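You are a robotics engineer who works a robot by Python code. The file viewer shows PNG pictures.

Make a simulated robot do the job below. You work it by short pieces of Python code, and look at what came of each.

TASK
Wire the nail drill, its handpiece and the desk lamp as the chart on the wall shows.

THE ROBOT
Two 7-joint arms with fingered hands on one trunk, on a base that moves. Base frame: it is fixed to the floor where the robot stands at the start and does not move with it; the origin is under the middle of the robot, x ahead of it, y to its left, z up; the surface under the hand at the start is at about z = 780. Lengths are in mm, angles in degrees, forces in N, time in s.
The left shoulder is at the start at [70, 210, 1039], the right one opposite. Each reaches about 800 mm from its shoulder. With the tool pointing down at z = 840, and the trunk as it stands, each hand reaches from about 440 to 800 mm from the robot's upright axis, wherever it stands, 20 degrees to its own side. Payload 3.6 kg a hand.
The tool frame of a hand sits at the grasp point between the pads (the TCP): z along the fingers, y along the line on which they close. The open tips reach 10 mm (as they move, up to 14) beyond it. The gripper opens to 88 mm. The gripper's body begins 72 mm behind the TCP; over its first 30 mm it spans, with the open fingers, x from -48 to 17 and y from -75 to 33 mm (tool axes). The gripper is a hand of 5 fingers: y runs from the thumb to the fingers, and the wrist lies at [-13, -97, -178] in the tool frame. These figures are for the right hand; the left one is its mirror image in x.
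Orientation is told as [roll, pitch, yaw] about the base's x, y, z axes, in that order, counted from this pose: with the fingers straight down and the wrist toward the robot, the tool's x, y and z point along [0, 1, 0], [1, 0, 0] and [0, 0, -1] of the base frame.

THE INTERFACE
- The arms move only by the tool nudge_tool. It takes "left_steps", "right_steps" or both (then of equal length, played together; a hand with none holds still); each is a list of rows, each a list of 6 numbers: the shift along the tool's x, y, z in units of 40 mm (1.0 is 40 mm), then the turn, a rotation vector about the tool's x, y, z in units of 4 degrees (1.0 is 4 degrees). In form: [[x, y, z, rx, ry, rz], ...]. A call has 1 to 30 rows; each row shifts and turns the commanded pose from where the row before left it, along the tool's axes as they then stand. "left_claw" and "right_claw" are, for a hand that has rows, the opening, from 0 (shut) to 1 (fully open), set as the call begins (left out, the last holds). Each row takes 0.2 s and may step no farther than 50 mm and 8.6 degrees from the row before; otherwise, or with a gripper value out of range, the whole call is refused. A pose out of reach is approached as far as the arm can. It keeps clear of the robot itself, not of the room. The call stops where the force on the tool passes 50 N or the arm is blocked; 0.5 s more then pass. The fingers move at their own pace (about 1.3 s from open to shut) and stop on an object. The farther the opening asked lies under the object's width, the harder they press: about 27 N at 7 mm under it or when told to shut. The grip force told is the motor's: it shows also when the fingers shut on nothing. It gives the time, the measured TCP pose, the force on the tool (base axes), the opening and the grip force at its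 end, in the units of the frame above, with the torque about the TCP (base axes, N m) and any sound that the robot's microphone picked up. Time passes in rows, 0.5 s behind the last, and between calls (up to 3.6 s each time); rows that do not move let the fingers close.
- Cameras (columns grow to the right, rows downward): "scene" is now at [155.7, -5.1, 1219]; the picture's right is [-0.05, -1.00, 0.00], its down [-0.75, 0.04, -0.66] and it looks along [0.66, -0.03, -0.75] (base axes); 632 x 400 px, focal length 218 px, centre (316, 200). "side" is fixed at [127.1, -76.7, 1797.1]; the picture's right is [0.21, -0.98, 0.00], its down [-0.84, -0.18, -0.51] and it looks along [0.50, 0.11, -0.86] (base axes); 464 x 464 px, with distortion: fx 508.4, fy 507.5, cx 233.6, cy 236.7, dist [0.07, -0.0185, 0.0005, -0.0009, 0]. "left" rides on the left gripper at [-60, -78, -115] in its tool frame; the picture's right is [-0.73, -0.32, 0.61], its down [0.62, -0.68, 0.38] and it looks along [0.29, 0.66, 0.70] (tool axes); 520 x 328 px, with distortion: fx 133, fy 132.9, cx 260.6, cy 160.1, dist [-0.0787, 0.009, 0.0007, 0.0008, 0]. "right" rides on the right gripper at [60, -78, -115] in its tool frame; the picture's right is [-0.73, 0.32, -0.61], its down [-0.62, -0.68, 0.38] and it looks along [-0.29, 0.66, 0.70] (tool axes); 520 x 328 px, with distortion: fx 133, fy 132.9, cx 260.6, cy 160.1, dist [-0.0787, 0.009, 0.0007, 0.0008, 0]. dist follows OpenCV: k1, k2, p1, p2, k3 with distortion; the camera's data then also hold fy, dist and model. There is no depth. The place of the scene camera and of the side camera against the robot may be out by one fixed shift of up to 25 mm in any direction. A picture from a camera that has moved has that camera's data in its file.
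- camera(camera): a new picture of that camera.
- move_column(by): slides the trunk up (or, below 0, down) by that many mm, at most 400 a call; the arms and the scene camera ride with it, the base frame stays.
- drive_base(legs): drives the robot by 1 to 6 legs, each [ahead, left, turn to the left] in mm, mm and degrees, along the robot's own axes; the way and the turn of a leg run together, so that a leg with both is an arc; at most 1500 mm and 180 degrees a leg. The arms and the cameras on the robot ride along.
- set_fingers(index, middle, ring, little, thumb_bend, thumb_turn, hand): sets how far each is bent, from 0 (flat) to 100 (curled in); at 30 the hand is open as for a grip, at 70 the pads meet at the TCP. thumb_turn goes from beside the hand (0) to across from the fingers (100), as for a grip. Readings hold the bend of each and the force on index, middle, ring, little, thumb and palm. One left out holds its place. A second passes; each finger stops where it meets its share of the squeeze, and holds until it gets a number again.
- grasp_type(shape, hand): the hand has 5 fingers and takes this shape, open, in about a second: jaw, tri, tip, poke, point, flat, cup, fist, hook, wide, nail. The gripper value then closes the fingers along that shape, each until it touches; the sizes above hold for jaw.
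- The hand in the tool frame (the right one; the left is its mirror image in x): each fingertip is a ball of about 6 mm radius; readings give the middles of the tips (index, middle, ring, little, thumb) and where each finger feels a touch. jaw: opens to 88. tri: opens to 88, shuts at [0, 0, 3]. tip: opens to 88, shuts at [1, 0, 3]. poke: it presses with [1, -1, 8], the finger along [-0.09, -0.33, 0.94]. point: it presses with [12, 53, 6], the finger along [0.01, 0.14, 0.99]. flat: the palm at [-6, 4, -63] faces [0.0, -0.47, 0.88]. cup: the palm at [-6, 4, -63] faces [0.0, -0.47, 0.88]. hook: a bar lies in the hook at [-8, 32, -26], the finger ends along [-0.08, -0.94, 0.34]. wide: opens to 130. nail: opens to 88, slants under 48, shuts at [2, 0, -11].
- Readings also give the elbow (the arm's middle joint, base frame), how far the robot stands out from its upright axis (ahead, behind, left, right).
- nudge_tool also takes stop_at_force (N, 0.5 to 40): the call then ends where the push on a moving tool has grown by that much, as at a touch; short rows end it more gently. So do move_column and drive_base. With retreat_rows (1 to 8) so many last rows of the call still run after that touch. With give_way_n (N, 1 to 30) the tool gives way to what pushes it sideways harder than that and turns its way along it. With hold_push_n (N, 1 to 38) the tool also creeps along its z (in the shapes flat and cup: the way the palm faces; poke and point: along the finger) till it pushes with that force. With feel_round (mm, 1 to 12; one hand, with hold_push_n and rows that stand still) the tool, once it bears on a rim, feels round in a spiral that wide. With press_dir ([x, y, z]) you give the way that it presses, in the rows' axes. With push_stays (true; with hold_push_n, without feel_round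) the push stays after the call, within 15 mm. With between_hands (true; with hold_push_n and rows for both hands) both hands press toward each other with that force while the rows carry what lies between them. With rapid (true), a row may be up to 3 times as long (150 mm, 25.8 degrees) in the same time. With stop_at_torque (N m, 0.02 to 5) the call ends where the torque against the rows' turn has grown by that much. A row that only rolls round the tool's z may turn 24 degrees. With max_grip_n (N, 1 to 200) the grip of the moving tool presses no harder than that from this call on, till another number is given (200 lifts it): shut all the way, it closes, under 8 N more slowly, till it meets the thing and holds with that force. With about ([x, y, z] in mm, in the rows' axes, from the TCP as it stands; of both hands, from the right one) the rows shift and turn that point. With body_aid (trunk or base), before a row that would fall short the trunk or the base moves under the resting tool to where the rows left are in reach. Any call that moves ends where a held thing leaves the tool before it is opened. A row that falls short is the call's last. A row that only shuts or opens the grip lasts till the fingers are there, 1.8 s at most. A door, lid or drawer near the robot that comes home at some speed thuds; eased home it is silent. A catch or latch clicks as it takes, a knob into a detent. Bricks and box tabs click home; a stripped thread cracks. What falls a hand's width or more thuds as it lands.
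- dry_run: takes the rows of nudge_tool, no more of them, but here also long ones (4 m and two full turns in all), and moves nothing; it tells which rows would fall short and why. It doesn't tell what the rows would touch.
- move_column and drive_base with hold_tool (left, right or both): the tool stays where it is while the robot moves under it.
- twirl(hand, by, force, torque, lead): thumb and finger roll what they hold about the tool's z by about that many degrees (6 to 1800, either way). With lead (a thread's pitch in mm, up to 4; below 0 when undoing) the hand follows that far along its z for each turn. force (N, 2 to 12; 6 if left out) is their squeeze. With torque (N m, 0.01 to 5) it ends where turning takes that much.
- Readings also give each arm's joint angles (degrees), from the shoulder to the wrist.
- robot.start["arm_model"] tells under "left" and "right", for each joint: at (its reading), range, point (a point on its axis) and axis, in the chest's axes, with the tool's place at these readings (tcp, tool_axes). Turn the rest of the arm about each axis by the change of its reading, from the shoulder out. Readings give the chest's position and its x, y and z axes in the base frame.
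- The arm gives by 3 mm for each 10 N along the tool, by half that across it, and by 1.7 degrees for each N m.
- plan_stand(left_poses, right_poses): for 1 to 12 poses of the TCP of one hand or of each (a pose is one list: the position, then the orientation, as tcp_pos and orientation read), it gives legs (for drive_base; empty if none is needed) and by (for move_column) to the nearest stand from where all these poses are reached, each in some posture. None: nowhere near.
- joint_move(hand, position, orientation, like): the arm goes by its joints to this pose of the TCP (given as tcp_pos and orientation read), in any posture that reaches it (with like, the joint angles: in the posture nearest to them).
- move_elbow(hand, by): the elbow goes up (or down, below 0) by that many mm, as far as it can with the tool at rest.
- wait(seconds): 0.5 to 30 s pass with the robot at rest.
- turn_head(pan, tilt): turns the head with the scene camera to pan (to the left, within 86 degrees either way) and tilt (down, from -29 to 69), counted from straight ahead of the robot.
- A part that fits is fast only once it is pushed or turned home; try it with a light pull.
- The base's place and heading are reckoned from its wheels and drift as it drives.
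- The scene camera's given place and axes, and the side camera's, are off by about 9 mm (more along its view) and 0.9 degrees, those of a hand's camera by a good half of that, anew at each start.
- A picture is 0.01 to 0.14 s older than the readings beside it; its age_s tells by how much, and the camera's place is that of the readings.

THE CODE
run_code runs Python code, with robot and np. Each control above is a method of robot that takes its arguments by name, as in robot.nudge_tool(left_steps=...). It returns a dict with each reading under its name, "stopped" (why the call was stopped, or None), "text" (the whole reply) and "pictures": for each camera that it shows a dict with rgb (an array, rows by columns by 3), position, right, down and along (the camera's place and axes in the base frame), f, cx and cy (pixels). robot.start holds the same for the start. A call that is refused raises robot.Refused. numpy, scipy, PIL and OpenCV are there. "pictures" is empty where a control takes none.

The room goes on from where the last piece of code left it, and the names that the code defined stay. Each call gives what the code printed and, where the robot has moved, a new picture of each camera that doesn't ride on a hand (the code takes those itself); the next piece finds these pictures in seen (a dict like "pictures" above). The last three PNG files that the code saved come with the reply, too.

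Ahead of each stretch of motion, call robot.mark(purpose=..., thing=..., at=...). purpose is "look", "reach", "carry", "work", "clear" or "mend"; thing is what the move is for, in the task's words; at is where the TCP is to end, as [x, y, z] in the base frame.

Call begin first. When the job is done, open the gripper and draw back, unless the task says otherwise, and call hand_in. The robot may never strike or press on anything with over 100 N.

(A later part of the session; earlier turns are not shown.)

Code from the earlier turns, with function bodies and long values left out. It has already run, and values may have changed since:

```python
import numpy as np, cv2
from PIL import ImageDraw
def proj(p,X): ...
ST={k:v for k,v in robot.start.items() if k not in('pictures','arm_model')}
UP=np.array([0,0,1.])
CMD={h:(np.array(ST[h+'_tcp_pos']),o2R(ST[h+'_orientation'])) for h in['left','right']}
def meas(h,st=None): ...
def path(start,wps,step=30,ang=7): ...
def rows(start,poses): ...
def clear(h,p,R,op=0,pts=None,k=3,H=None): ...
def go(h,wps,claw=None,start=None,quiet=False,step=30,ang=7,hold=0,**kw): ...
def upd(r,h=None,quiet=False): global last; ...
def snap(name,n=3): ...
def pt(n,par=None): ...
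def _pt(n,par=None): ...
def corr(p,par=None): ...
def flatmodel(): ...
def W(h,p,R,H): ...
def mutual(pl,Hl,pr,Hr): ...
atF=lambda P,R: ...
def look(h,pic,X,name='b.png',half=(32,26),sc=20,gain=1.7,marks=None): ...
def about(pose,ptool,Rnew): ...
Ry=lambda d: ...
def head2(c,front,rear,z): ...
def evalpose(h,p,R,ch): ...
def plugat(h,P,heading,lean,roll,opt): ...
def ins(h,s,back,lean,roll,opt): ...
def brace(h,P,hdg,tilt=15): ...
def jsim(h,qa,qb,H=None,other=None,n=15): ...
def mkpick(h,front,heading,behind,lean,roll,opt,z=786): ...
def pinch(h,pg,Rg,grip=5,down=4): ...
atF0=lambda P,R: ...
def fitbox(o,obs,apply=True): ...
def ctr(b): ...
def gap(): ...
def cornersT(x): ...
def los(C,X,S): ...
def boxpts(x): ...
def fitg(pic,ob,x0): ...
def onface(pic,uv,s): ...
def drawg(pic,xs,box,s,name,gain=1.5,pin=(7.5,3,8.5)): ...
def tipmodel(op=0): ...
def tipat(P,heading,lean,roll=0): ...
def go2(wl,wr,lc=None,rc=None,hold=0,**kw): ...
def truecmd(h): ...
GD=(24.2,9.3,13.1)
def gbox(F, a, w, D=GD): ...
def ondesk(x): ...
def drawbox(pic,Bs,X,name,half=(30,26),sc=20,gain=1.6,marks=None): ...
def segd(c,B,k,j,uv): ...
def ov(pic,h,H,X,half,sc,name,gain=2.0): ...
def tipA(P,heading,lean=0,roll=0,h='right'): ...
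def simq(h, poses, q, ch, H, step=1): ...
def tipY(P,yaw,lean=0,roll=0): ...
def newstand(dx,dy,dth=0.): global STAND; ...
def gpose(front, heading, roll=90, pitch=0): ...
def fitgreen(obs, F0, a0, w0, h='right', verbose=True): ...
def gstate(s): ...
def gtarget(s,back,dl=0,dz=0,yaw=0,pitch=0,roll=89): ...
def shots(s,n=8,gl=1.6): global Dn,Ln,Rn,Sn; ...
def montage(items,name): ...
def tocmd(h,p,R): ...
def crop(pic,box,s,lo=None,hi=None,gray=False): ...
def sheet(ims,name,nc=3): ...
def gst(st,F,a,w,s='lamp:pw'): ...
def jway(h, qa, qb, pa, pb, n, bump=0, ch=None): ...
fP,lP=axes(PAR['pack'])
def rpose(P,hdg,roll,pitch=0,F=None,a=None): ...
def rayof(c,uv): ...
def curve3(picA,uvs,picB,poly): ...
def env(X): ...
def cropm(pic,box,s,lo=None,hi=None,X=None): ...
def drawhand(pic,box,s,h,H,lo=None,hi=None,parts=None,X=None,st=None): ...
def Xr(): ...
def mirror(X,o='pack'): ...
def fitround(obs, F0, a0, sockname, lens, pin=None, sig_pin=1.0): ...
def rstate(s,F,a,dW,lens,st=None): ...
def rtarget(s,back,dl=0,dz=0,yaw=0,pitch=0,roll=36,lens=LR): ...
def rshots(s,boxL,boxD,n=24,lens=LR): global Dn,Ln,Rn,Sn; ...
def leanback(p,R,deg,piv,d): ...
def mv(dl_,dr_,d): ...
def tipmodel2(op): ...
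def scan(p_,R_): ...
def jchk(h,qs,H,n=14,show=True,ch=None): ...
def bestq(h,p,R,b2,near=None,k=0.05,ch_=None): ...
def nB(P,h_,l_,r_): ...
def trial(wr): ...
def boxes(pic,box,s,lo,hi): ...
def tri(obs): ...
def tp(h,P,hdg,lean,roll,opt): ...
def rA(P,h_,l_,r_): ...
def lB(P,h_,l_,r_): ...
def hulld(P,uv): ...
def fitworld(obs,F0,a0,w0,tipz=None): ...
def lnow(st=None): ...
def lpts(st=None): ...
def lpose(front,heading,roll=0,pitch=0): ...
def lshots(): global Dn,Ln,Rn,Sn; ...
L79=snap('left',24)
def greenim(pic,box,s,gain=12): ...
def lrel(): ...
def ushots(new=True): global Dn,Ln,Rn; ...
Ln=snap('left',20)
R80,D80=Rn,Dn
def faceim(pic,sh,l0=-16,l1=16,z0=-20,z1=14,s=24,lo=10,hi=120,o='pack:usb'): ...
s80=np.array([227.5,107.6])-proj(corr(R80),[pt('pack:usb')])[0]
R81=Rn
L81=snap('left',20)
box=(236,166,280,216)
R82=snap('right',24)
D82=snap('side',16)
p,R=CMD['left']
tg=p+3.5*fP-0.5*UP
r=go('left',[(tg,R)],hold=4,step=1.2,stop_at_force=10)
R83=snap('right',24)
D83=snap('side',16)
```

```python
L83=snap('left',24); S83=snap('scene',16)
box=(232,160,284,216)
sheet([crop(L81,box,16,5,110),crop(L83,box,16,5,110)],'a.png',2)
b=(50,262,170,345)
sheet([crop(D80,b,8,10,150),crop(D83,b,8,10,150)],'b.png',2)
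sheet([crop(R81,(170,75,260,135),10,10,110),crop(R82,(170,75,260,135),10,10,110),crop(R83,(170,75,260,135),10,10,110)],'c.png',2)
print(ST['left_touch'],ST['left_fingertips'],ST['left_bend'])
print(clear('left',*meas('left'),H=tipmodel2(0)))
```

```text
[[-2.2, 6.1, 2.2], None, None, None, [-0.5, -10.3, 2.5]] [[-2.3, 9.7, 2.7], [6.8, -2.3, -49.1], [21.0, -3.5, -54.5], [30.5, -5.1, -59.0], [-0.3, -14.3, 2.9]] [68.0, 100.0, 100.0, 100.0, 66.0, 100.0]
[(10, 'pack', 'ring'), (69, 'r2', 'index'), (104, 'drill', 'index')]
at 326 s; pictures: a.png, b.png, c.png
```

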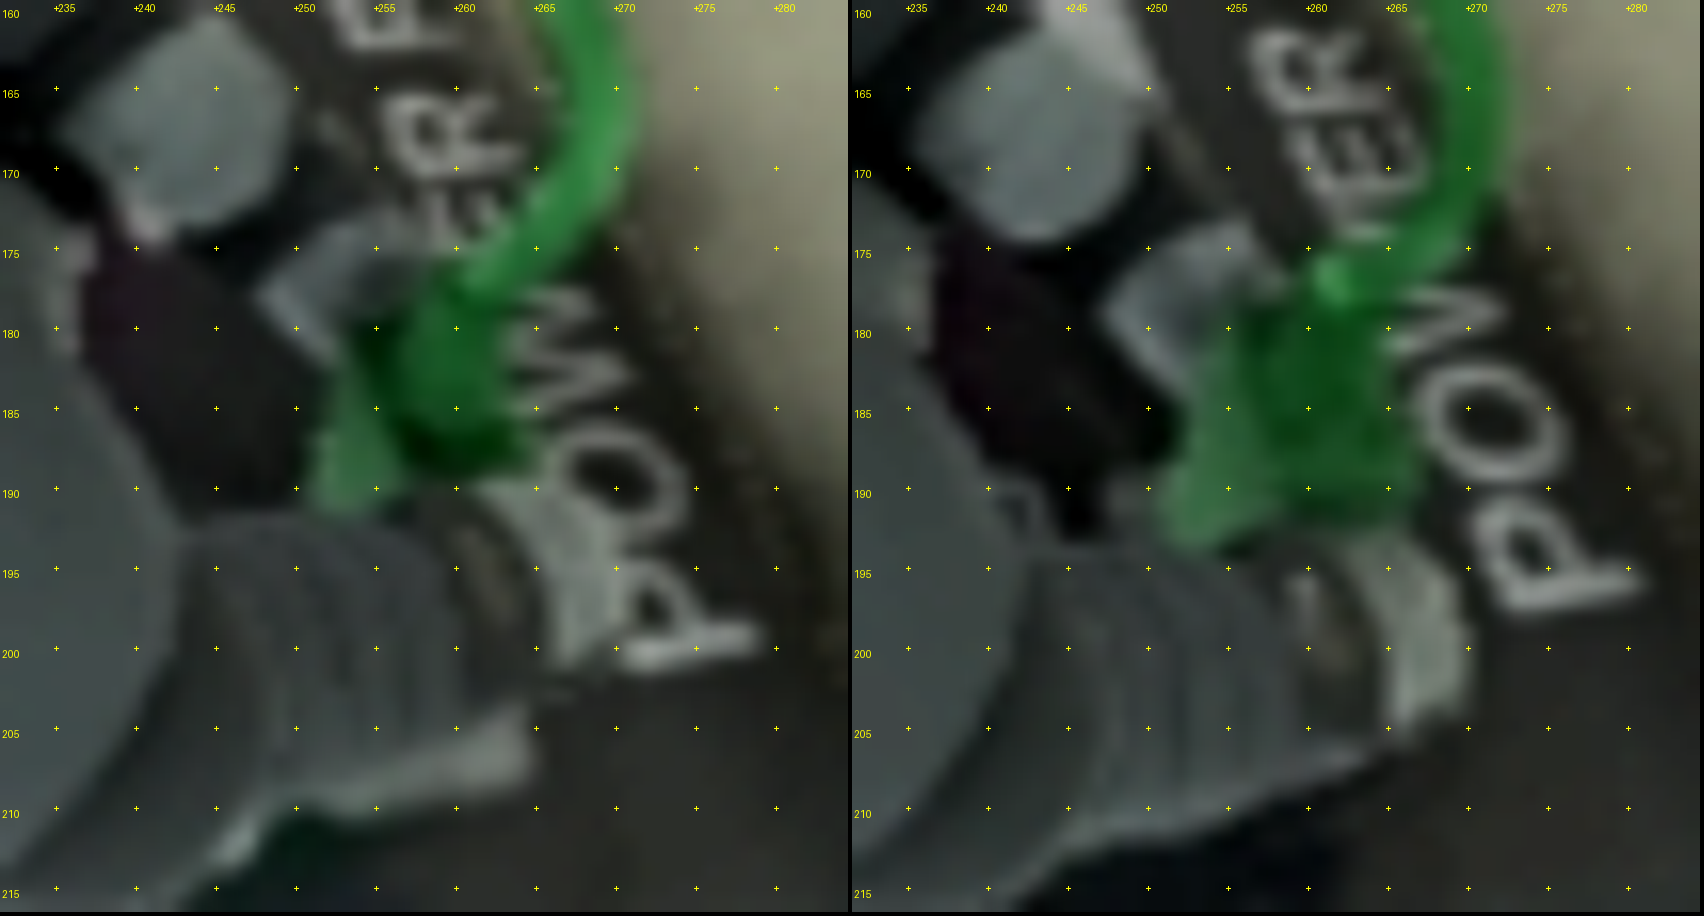

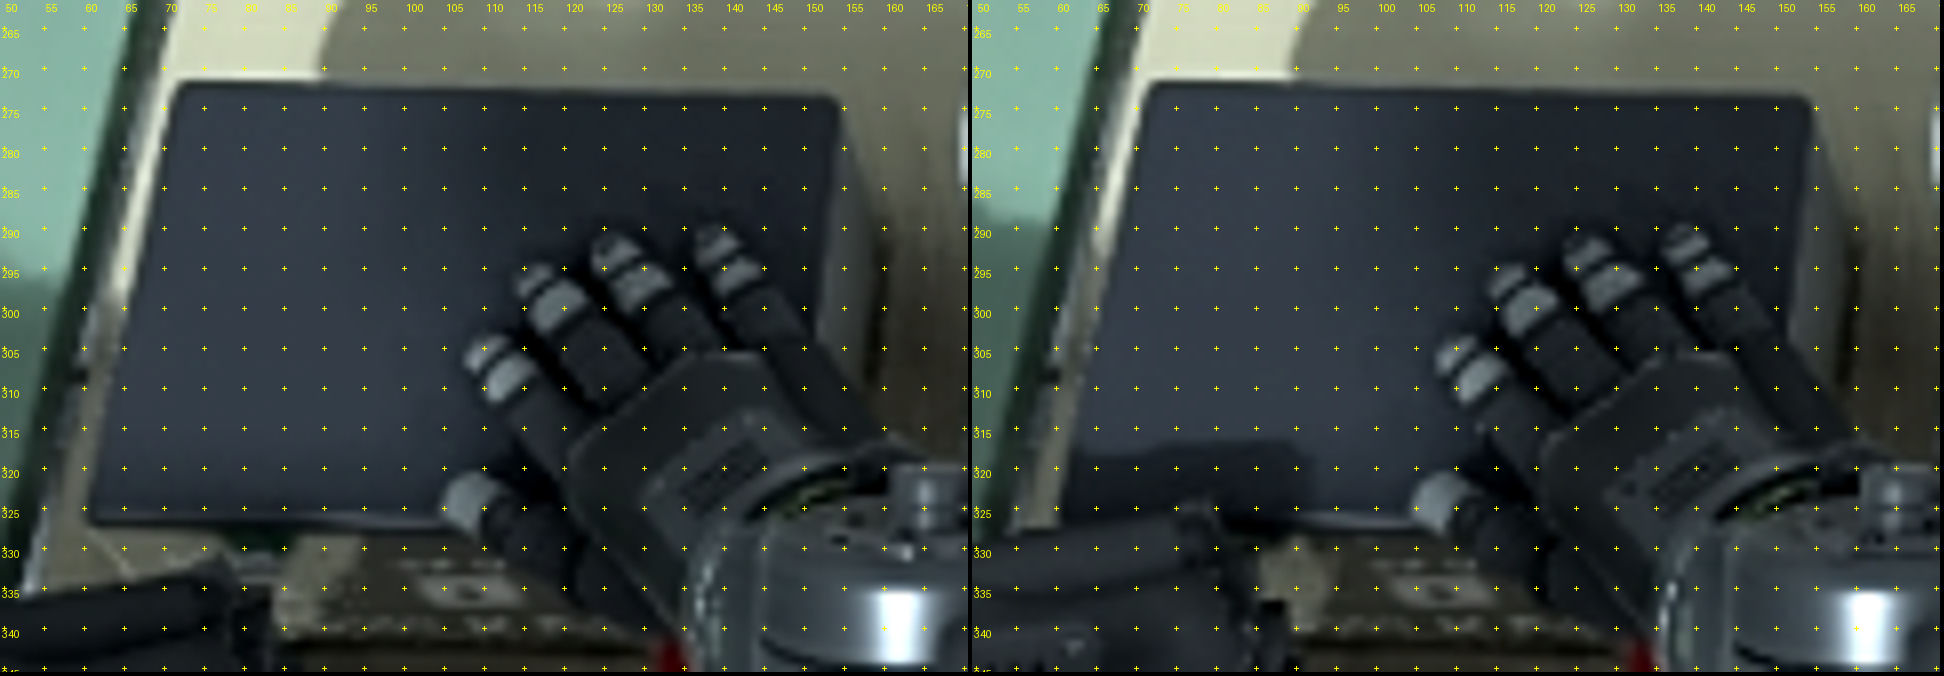

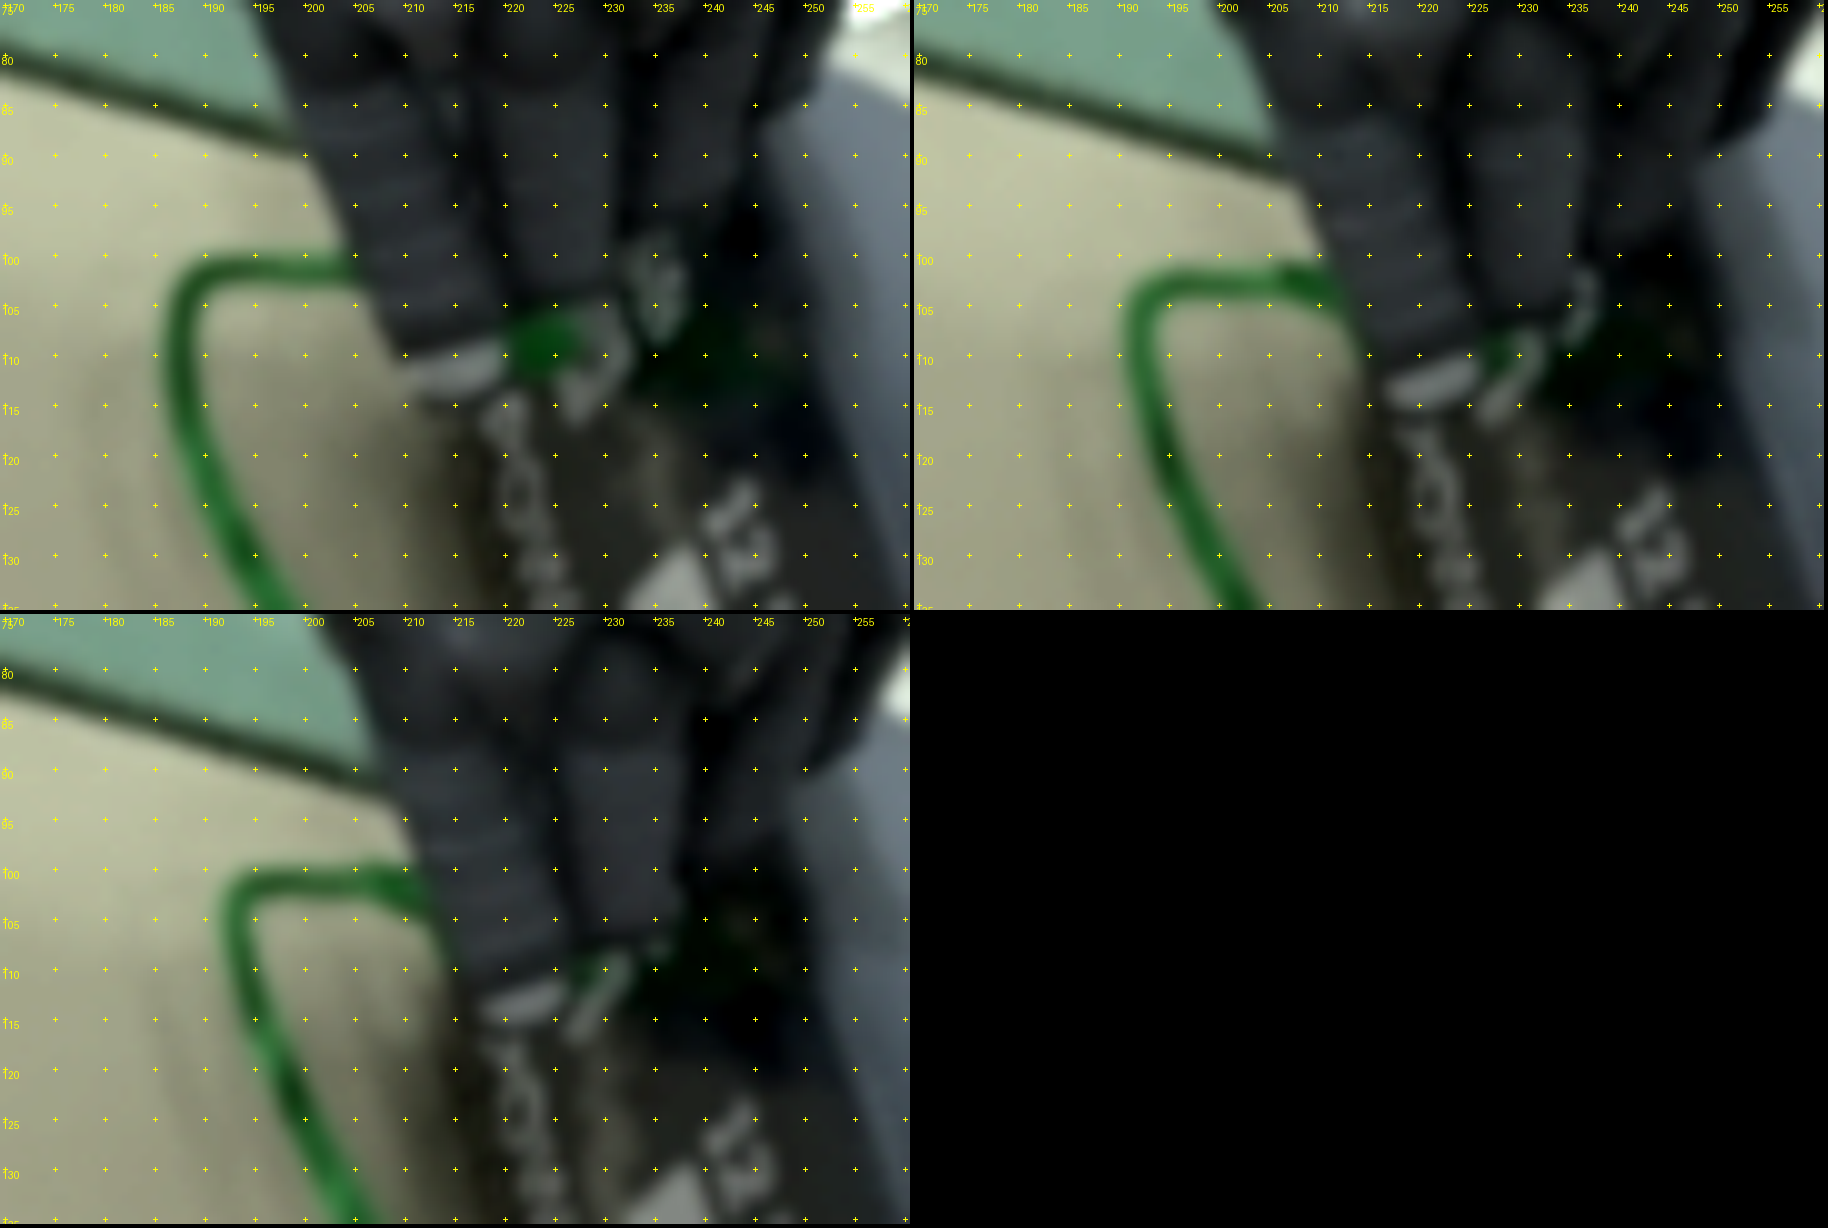

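```python
p,R=CMD['left']; p1=p+0.6*lP-1.0*UP-1.5*fP; tg=p1+7*fP
robot.mark(purpose='work',thing='green cable plug into the power pack USB socket',at=[float(v) for v in tg])
ps=[(p1,R)]*3+[(p1+fP*k*1.4,R) for k in range(1,6)]+[(tg,R)]*3
r=upd(robot.nudge_tool(left_steps=rows((p,R),ps),left_claw=0.0,max_grip_n=28,stop_at_force=14),'left',False)
CMD['left']=ps[-1] if not r['stopped'] else meas('left')
print(lrel(), [l for l in r['text'].split('\n') if 'heard' in l], ST['left_finger forces'],ST['right_contact_force'],ST['left_fingertips'][0],ST['left_fingertips'][4])
R84=snap('right',24); L84=snap('left',20)
sheet([crop(R84,(185,80,255,130),13,10,110),crop(L84,(232,160,284,216),13,5,110)],'a.png',2)
```

```text
t 328.6 stopped: None
  left [403.6, 281.1, 826.2] [32.5, 0.0, -79.7] F [-19.0, -0.8, -1.0] T [0.06, 0.07, -0.06] open 11.0 grip 26.8 q [79.0, 26.0, -128.0, 106.0, -2.0, -29.0, 44.0]
  > left joints allow a turn about the tool's z of: [30.0, -130.0]
[16.8 -1.1  3.5] [] [27.3, 0.0, 0.0, 0.1, 30.2, 0.1] [1.5, 0.7, 17.3] [-1.8, 10.4, 3.2] [-5.7, -11.9, 3.3]
at 329 s; pictures: scene, side, a.png
```

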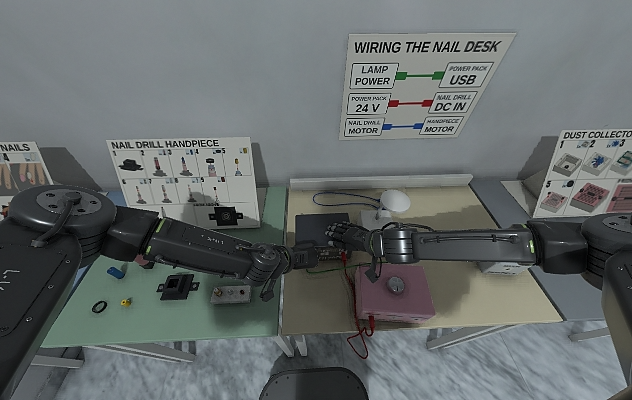

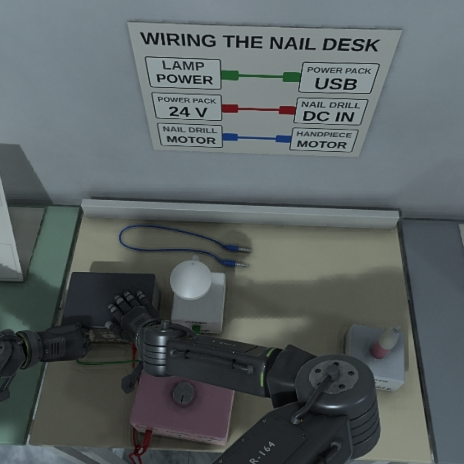

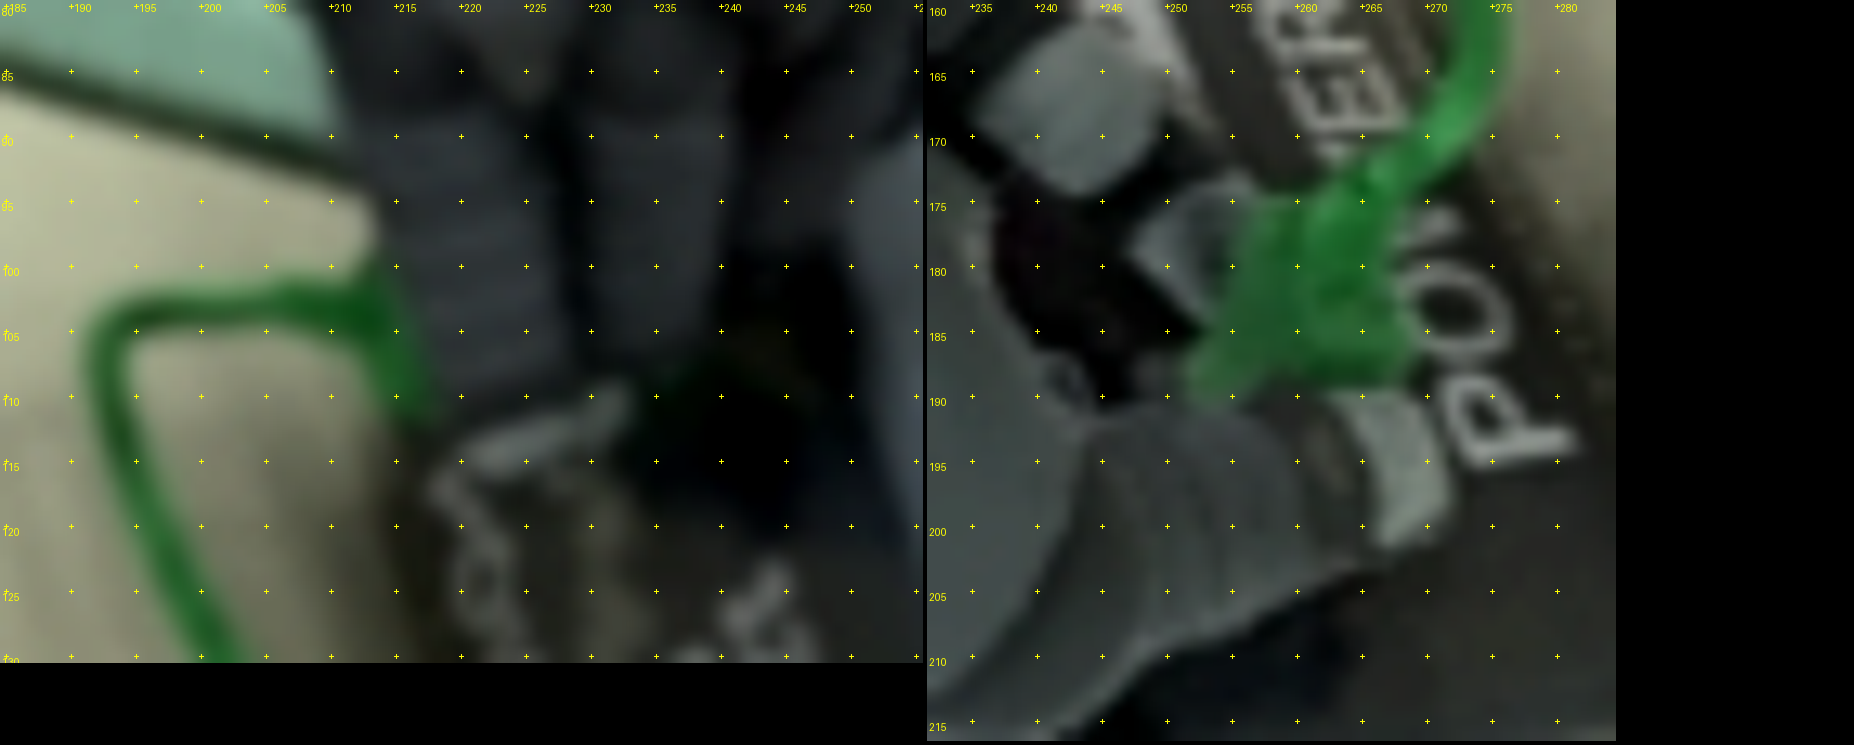

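```python
print(GD)
S=pt('pack:usb')
def overlay(pic,box,s,sh,items,lo=10,hi=110):
    im=crop(pic,box,s,lo,hi); d=ImageDraw.Draw(im); c=corr(pic)
    def P(X): return [((u+sh[0]-box[0]+.5)*s,(v+sh[1]-box[1]+.5)*s) for u,v in proj(c,X)]
    for B,col in items:
        if isinstance(B,dict):
            ks=list(B)
            for i,a in enumerate(ks):
                for b in ks[i+1:]:
                    if sum(x!=y for x,y in zip(a,b))==1: d.line(P([B[a],B[b]]),fill=col)
        else: d.line(P(B),fill=col)
    return im
rim=[S+lP*a+UP*b for a,b in((12.5,9),(-12.5,9),(-12.5,-9),(12.5,-9),(12.5,9))]
Bs=gbox(S,fP,UP); rel=[S-fP*24.2,S-fP*34.5]
R84=snap('right',30)
a=overlay(R84,(195,90,240,125),21,s80,[(Bs,'red'),(rim,'cyan'),(rel,'yellow')])
b=overlay(R80,(195,90,240,125),21,s80,[(gbox(S-fP*8,fP,UP),'red'),(rim,'cyan'),([x-fP*8 for x in rel],'yellow')])
sheet([a,b],'a.png',2)
print(proj(corr(R84),[S])[0]+s80)
```

```text
(24.2, 9.3, 13.1)
[226.79410436 107.76750514]
at 329 s; pictures: a.png
```

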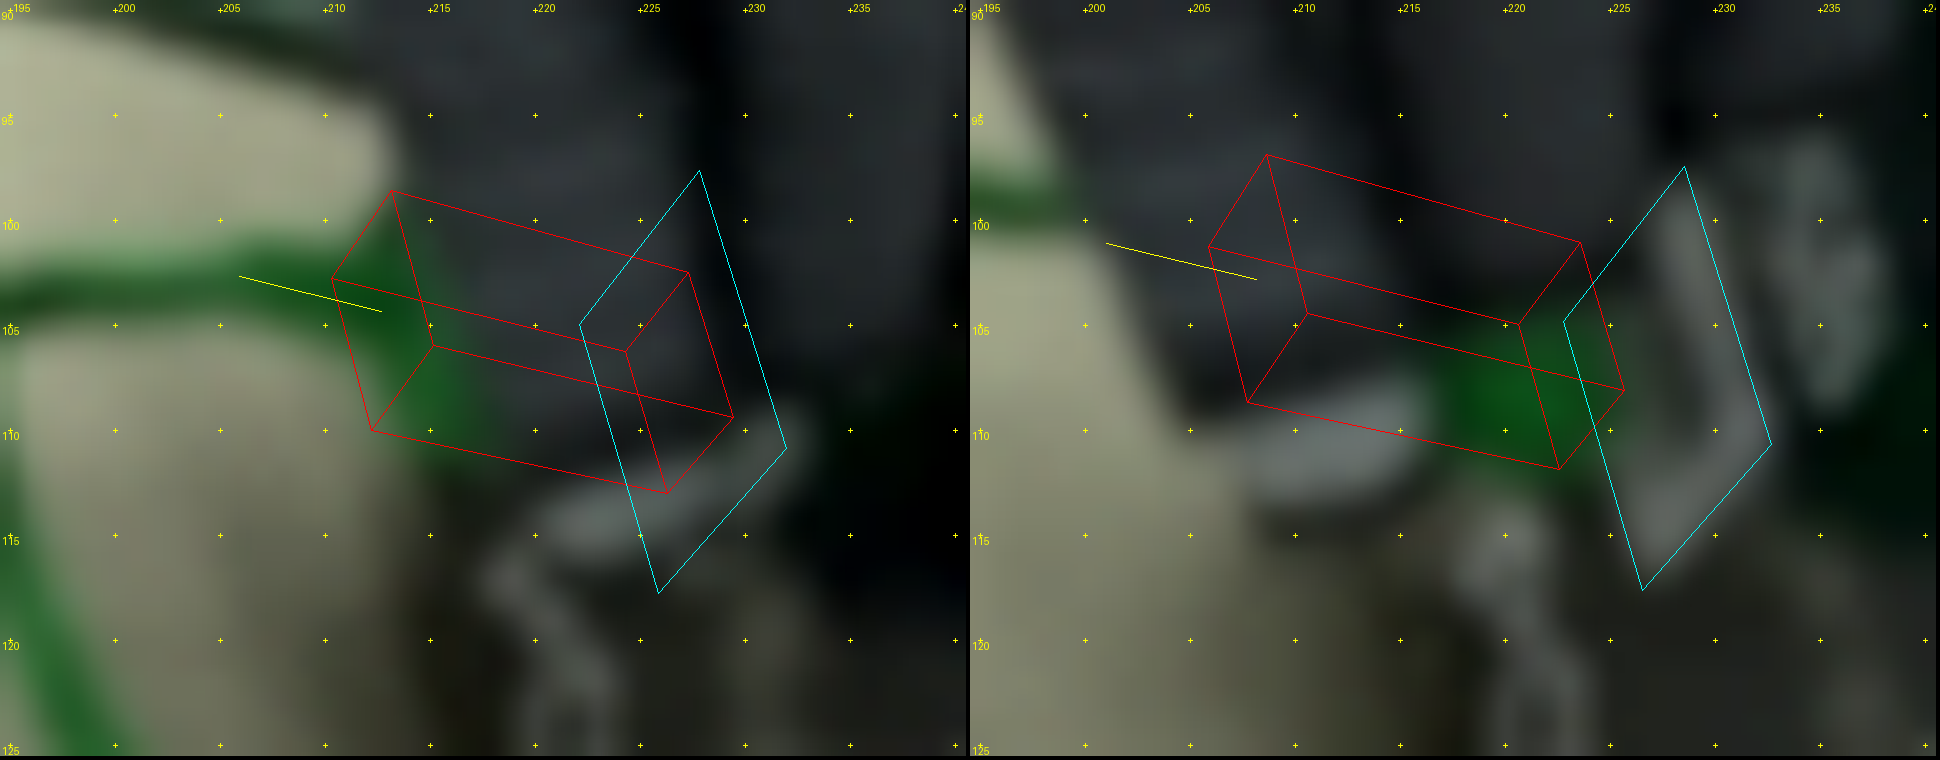

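```python
print(last['text'][-700:])
L84=snap('left',30)
a=overlay(L84,(235,160,285,212),18,np.zeros(2),[(Bs,'red'),(rim,'cyan'),(rel,'yellow')])
b=overlay(L79,(235,165,285,220),18,np.zeros(2),[(lnow(L79['st']),'red'),(rim,'cyan')])
sheet([a,b],'a.png',2)
b=overlay(L81,(235,165,285,220),18,np.zeros(2),[(lnow(L81['st']),'red'),(rim,'cyan')])
c=overlay(L83,(235,165,285,220),18,np.zeros(2),[(Bs,'red'),(rim,'cyan'),(rel,'yellow')])
sheet([b,c],'b.png',2)
```

```text
0.0, 0.0, 70.0, 0.0]
right_finger forces: [0.2, 16.3, 0.1, 0.1, 0.0, 0.1]
right_fingertips: [[10.0, 80.5, -20.8], [-9.0, 89.1, -16.5], [-27.2, 81.7, -19.7], [-45.6, 64.5, -30.2], [33.8, 47.8, -40.4]]
right_touch: [-, [-9.3, 89.2, -13.7], -, -, -]
right_joint angles: [70.6, 51.2, -110.1, 114.3, 24.1, -35.8, 53.9]
right_elbow: [305.4, -178.4, 1155.7]
left joints allow a turn about the tool's z of: [30.0, -130.0]
trunk travel left (down, up): [-773.0, 167.0]
robot x, y, heading: [-34.0, 195.3, 10.5]
stands out: [535.0, 267.0, 398.0, 503.0]
chest position: [-37.8, 199.1, 1237.9]
chest axes: [[0.9834, 0.1813, 0.002], [-0.1813, 0.9834, -0.0002], [-0.002, -0.0002, 1.0]]
head pan, tilt: [-2.8, 48.7]
at 329 s; pictures: a.png, b.png
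```

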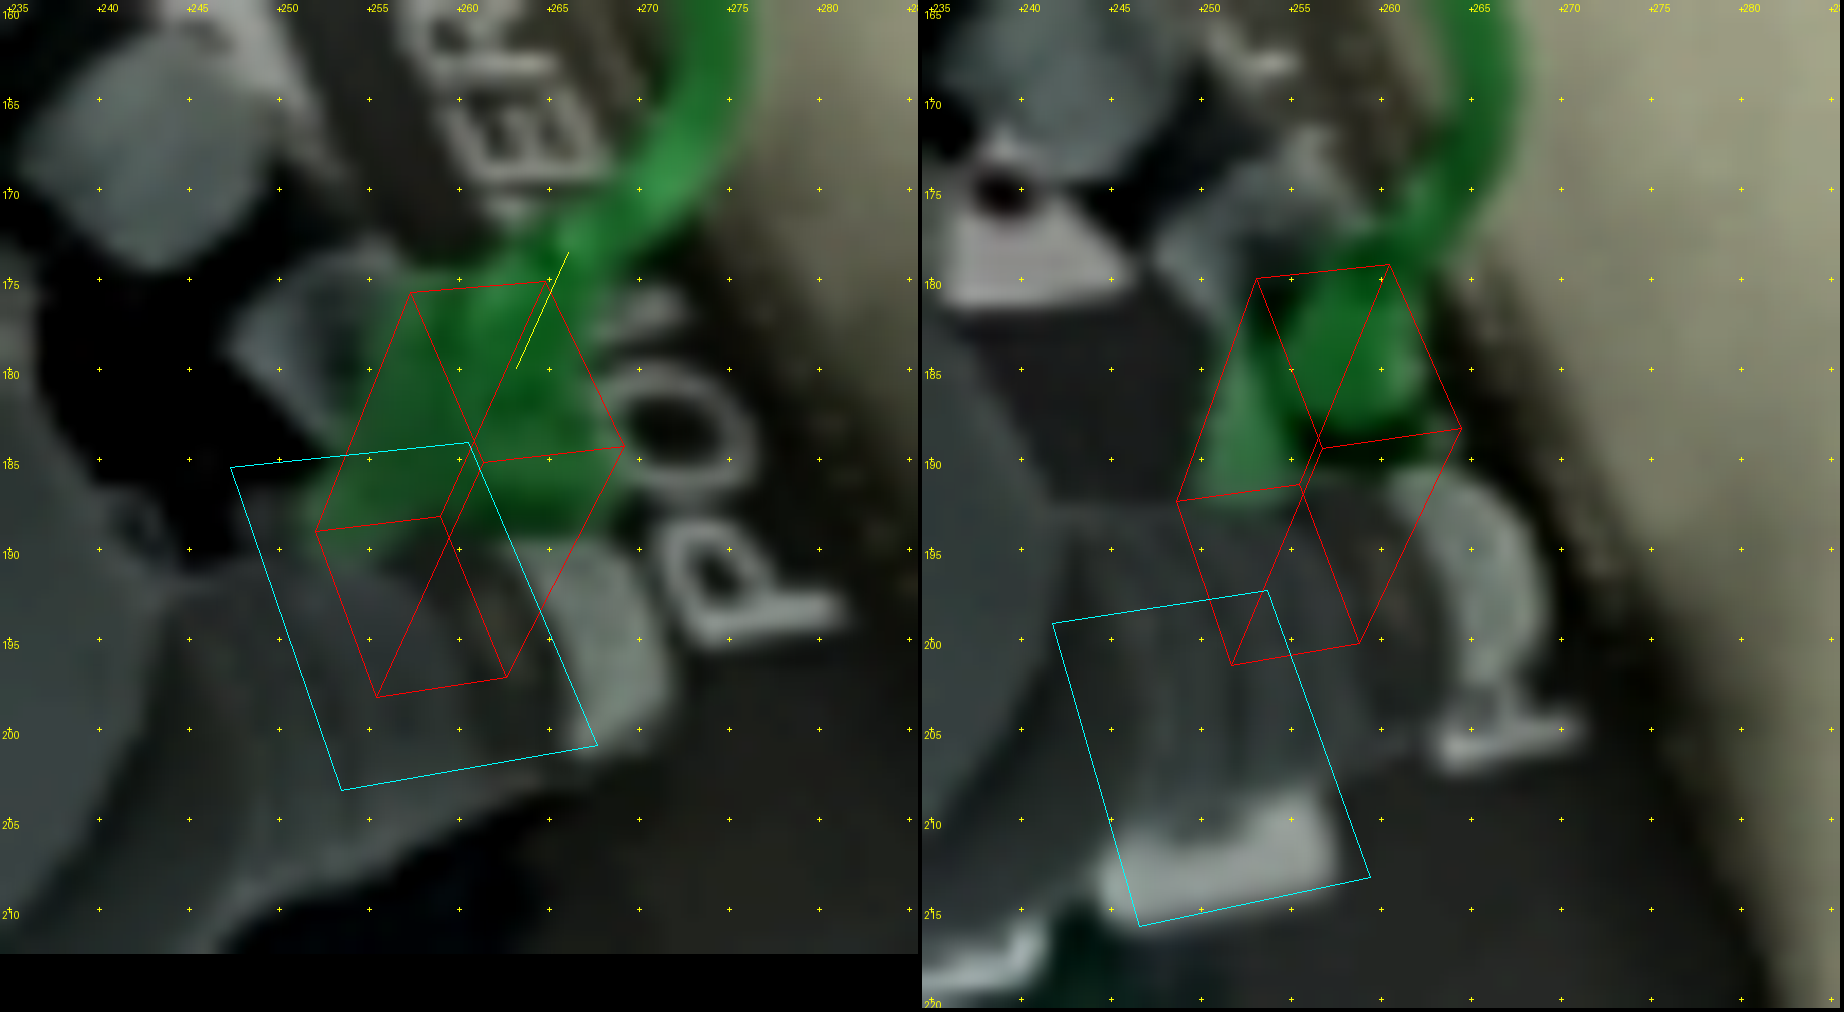

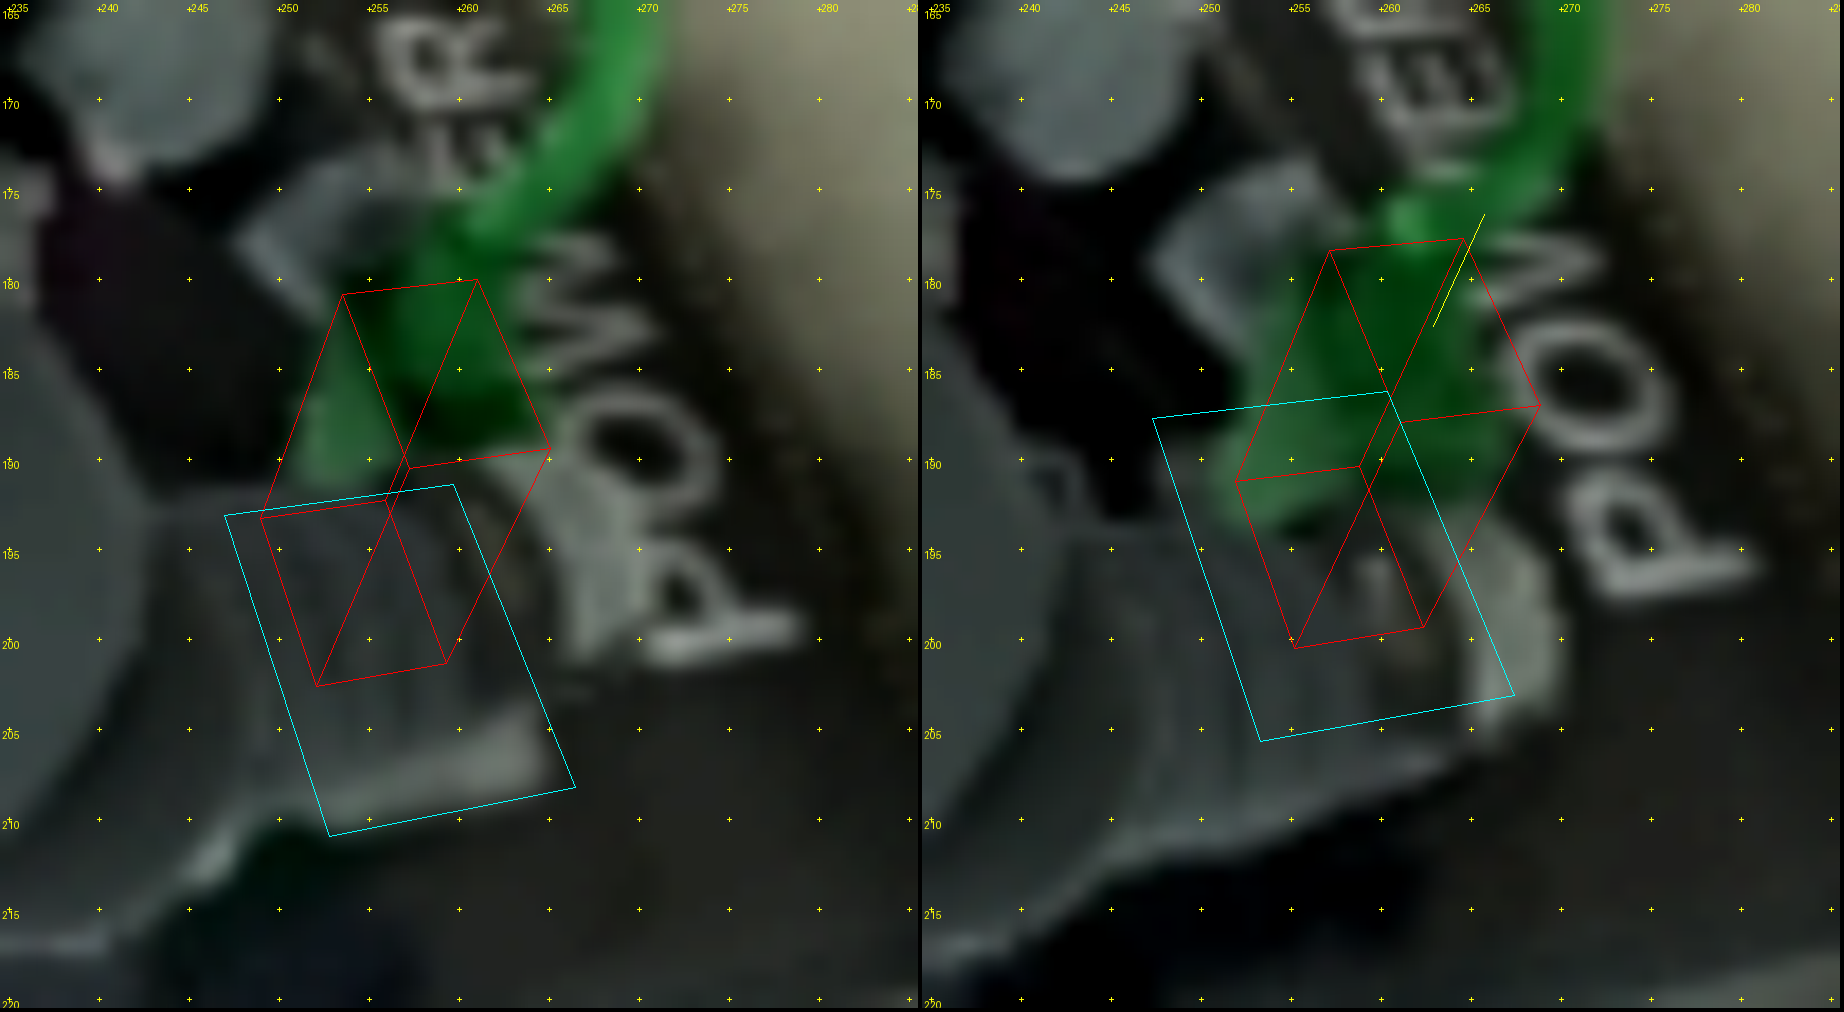

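```python
p,R=CMD['left']; tg=p-16*fP
robot.mark(purpose='work',thing='light pull on the green plug in the USB socket',at=[float(v) for v in tg])
r=go('left',[(tg,R)],hold=3,step=3,stop_at_force=27)
print(lrel(), ST['left_finger forces'],ST['right_contact_force'],ST['left_fingertips'][0],ST['left_fingertips'][4])
R85=snap('right',30); L85=snap('left',30)
a=overlay(R85,(195,90,240,125),21,s80+[0.4,-0.4],[(Bs,'red'),(rim,'cyan'),(rel,'yellow')])
b=overlay(L85,(235,162,285,214),15,np.array([-1.8,0]),[(Bs,'red'),(rim,'cyan'),(rel,'yellow')])
sheet([a,b],'a.png',2)
c=robot.camera(camera='left'); print([k for k in c if k!='pictures'], c['text'][:300])
```

```text
t 331.2 stopped: None
  left [399.8, 279.4, 824.5] [33.3, 0.1, -79.4] F [5.3, 2.7, -0.8] T [-0.02, -0.03, -0.01] open 9.6 grip 27.9 q [78.0, 27.0, -127.0, 108.0, -4.0, -32.0, 44.0]
  > left joints allow a turn about the tool's z of: [30.0, -130.0]
[12.8 -1.9  2.2] [24.5, 0.0, 0.0, 0.1, 25.6, 0.1] [-0.5, -0.6, 18.0] [-1.4, 10.7, 3.5] [-2.5, -12.1, 2.7]
['stopped', 'text', 'taken'] taken
at 331 s; pictures: scene, side, a.png
```

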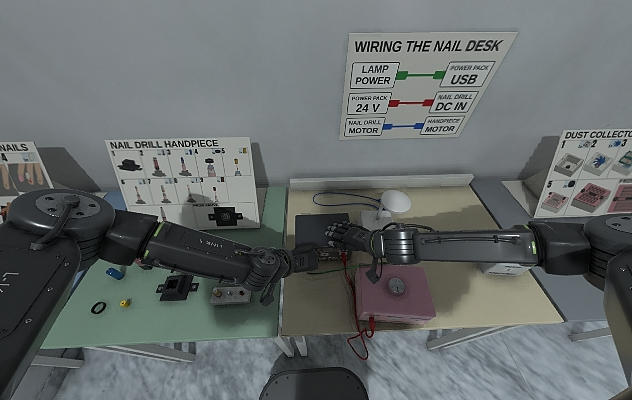

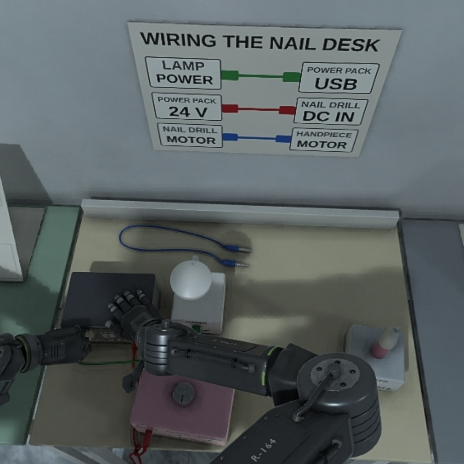

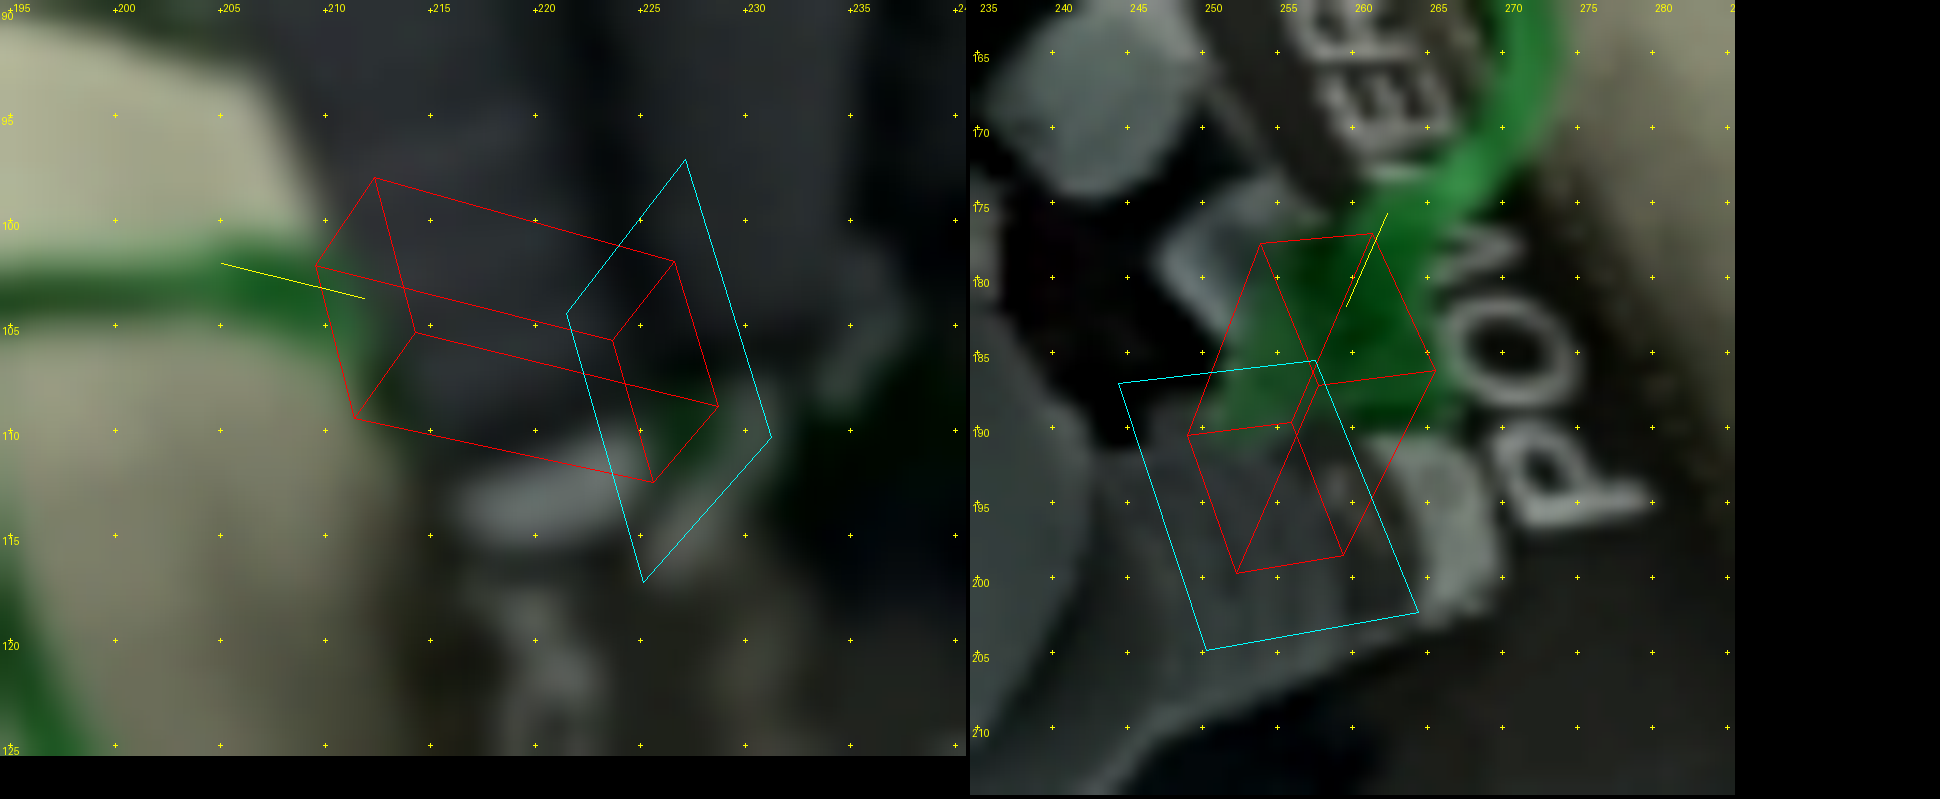

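```python
p,R=CMD['left']; p1=p+3.5*fP; p2=p1-R[:,2]*45; p3=p2-25*fP+25*UP+25*lP
robot.mark(purpose='clear',thing='green cable plug in the power pack USB socket',at=[float(v) for v in p3])
ps=[(p1,R)]*3+path((p1,R),[(p2,R),(p3,R)],22,7)+[(p3,R)]
r=upd(robot.nudge_tool(left_steps=rows((p,R),ps),left_claw=0.3),'left',False); CMD['left']=(p3,R)
R86,D86,S86,L86=snap('right',30),snap('side',30),snap('scene',30),snap('left',30)
a=overlay(R86,(198,90,250,125),18,s80+[0.4,-0.4],[(rim,'cyan')])
b=overlay(D86,(66,322,96,358),22,np.zeros(2),[],10,130)
c=overlay(S86,(292,242,320,272),26,np.zeros(2),[],10,130)
sheet([a,b,c],'a.png',2)
```

```text
t 333.4 stopped: None
  left [346.5, 295.4, 888.1] [32.9, 0.0, -79.6] F [-0.4, -1.0, 0.5] T [-0.02, 0.02, -0.01] open 25.6 grip 0.0 q [87.0, 35.0, -130.0, 128.0, -0.0, -40.0, 42.0]
  > left joints allow a turn about the tool's z of: [40.0, -130.0]
at 333 s; pictures: scene, side, a.png
```

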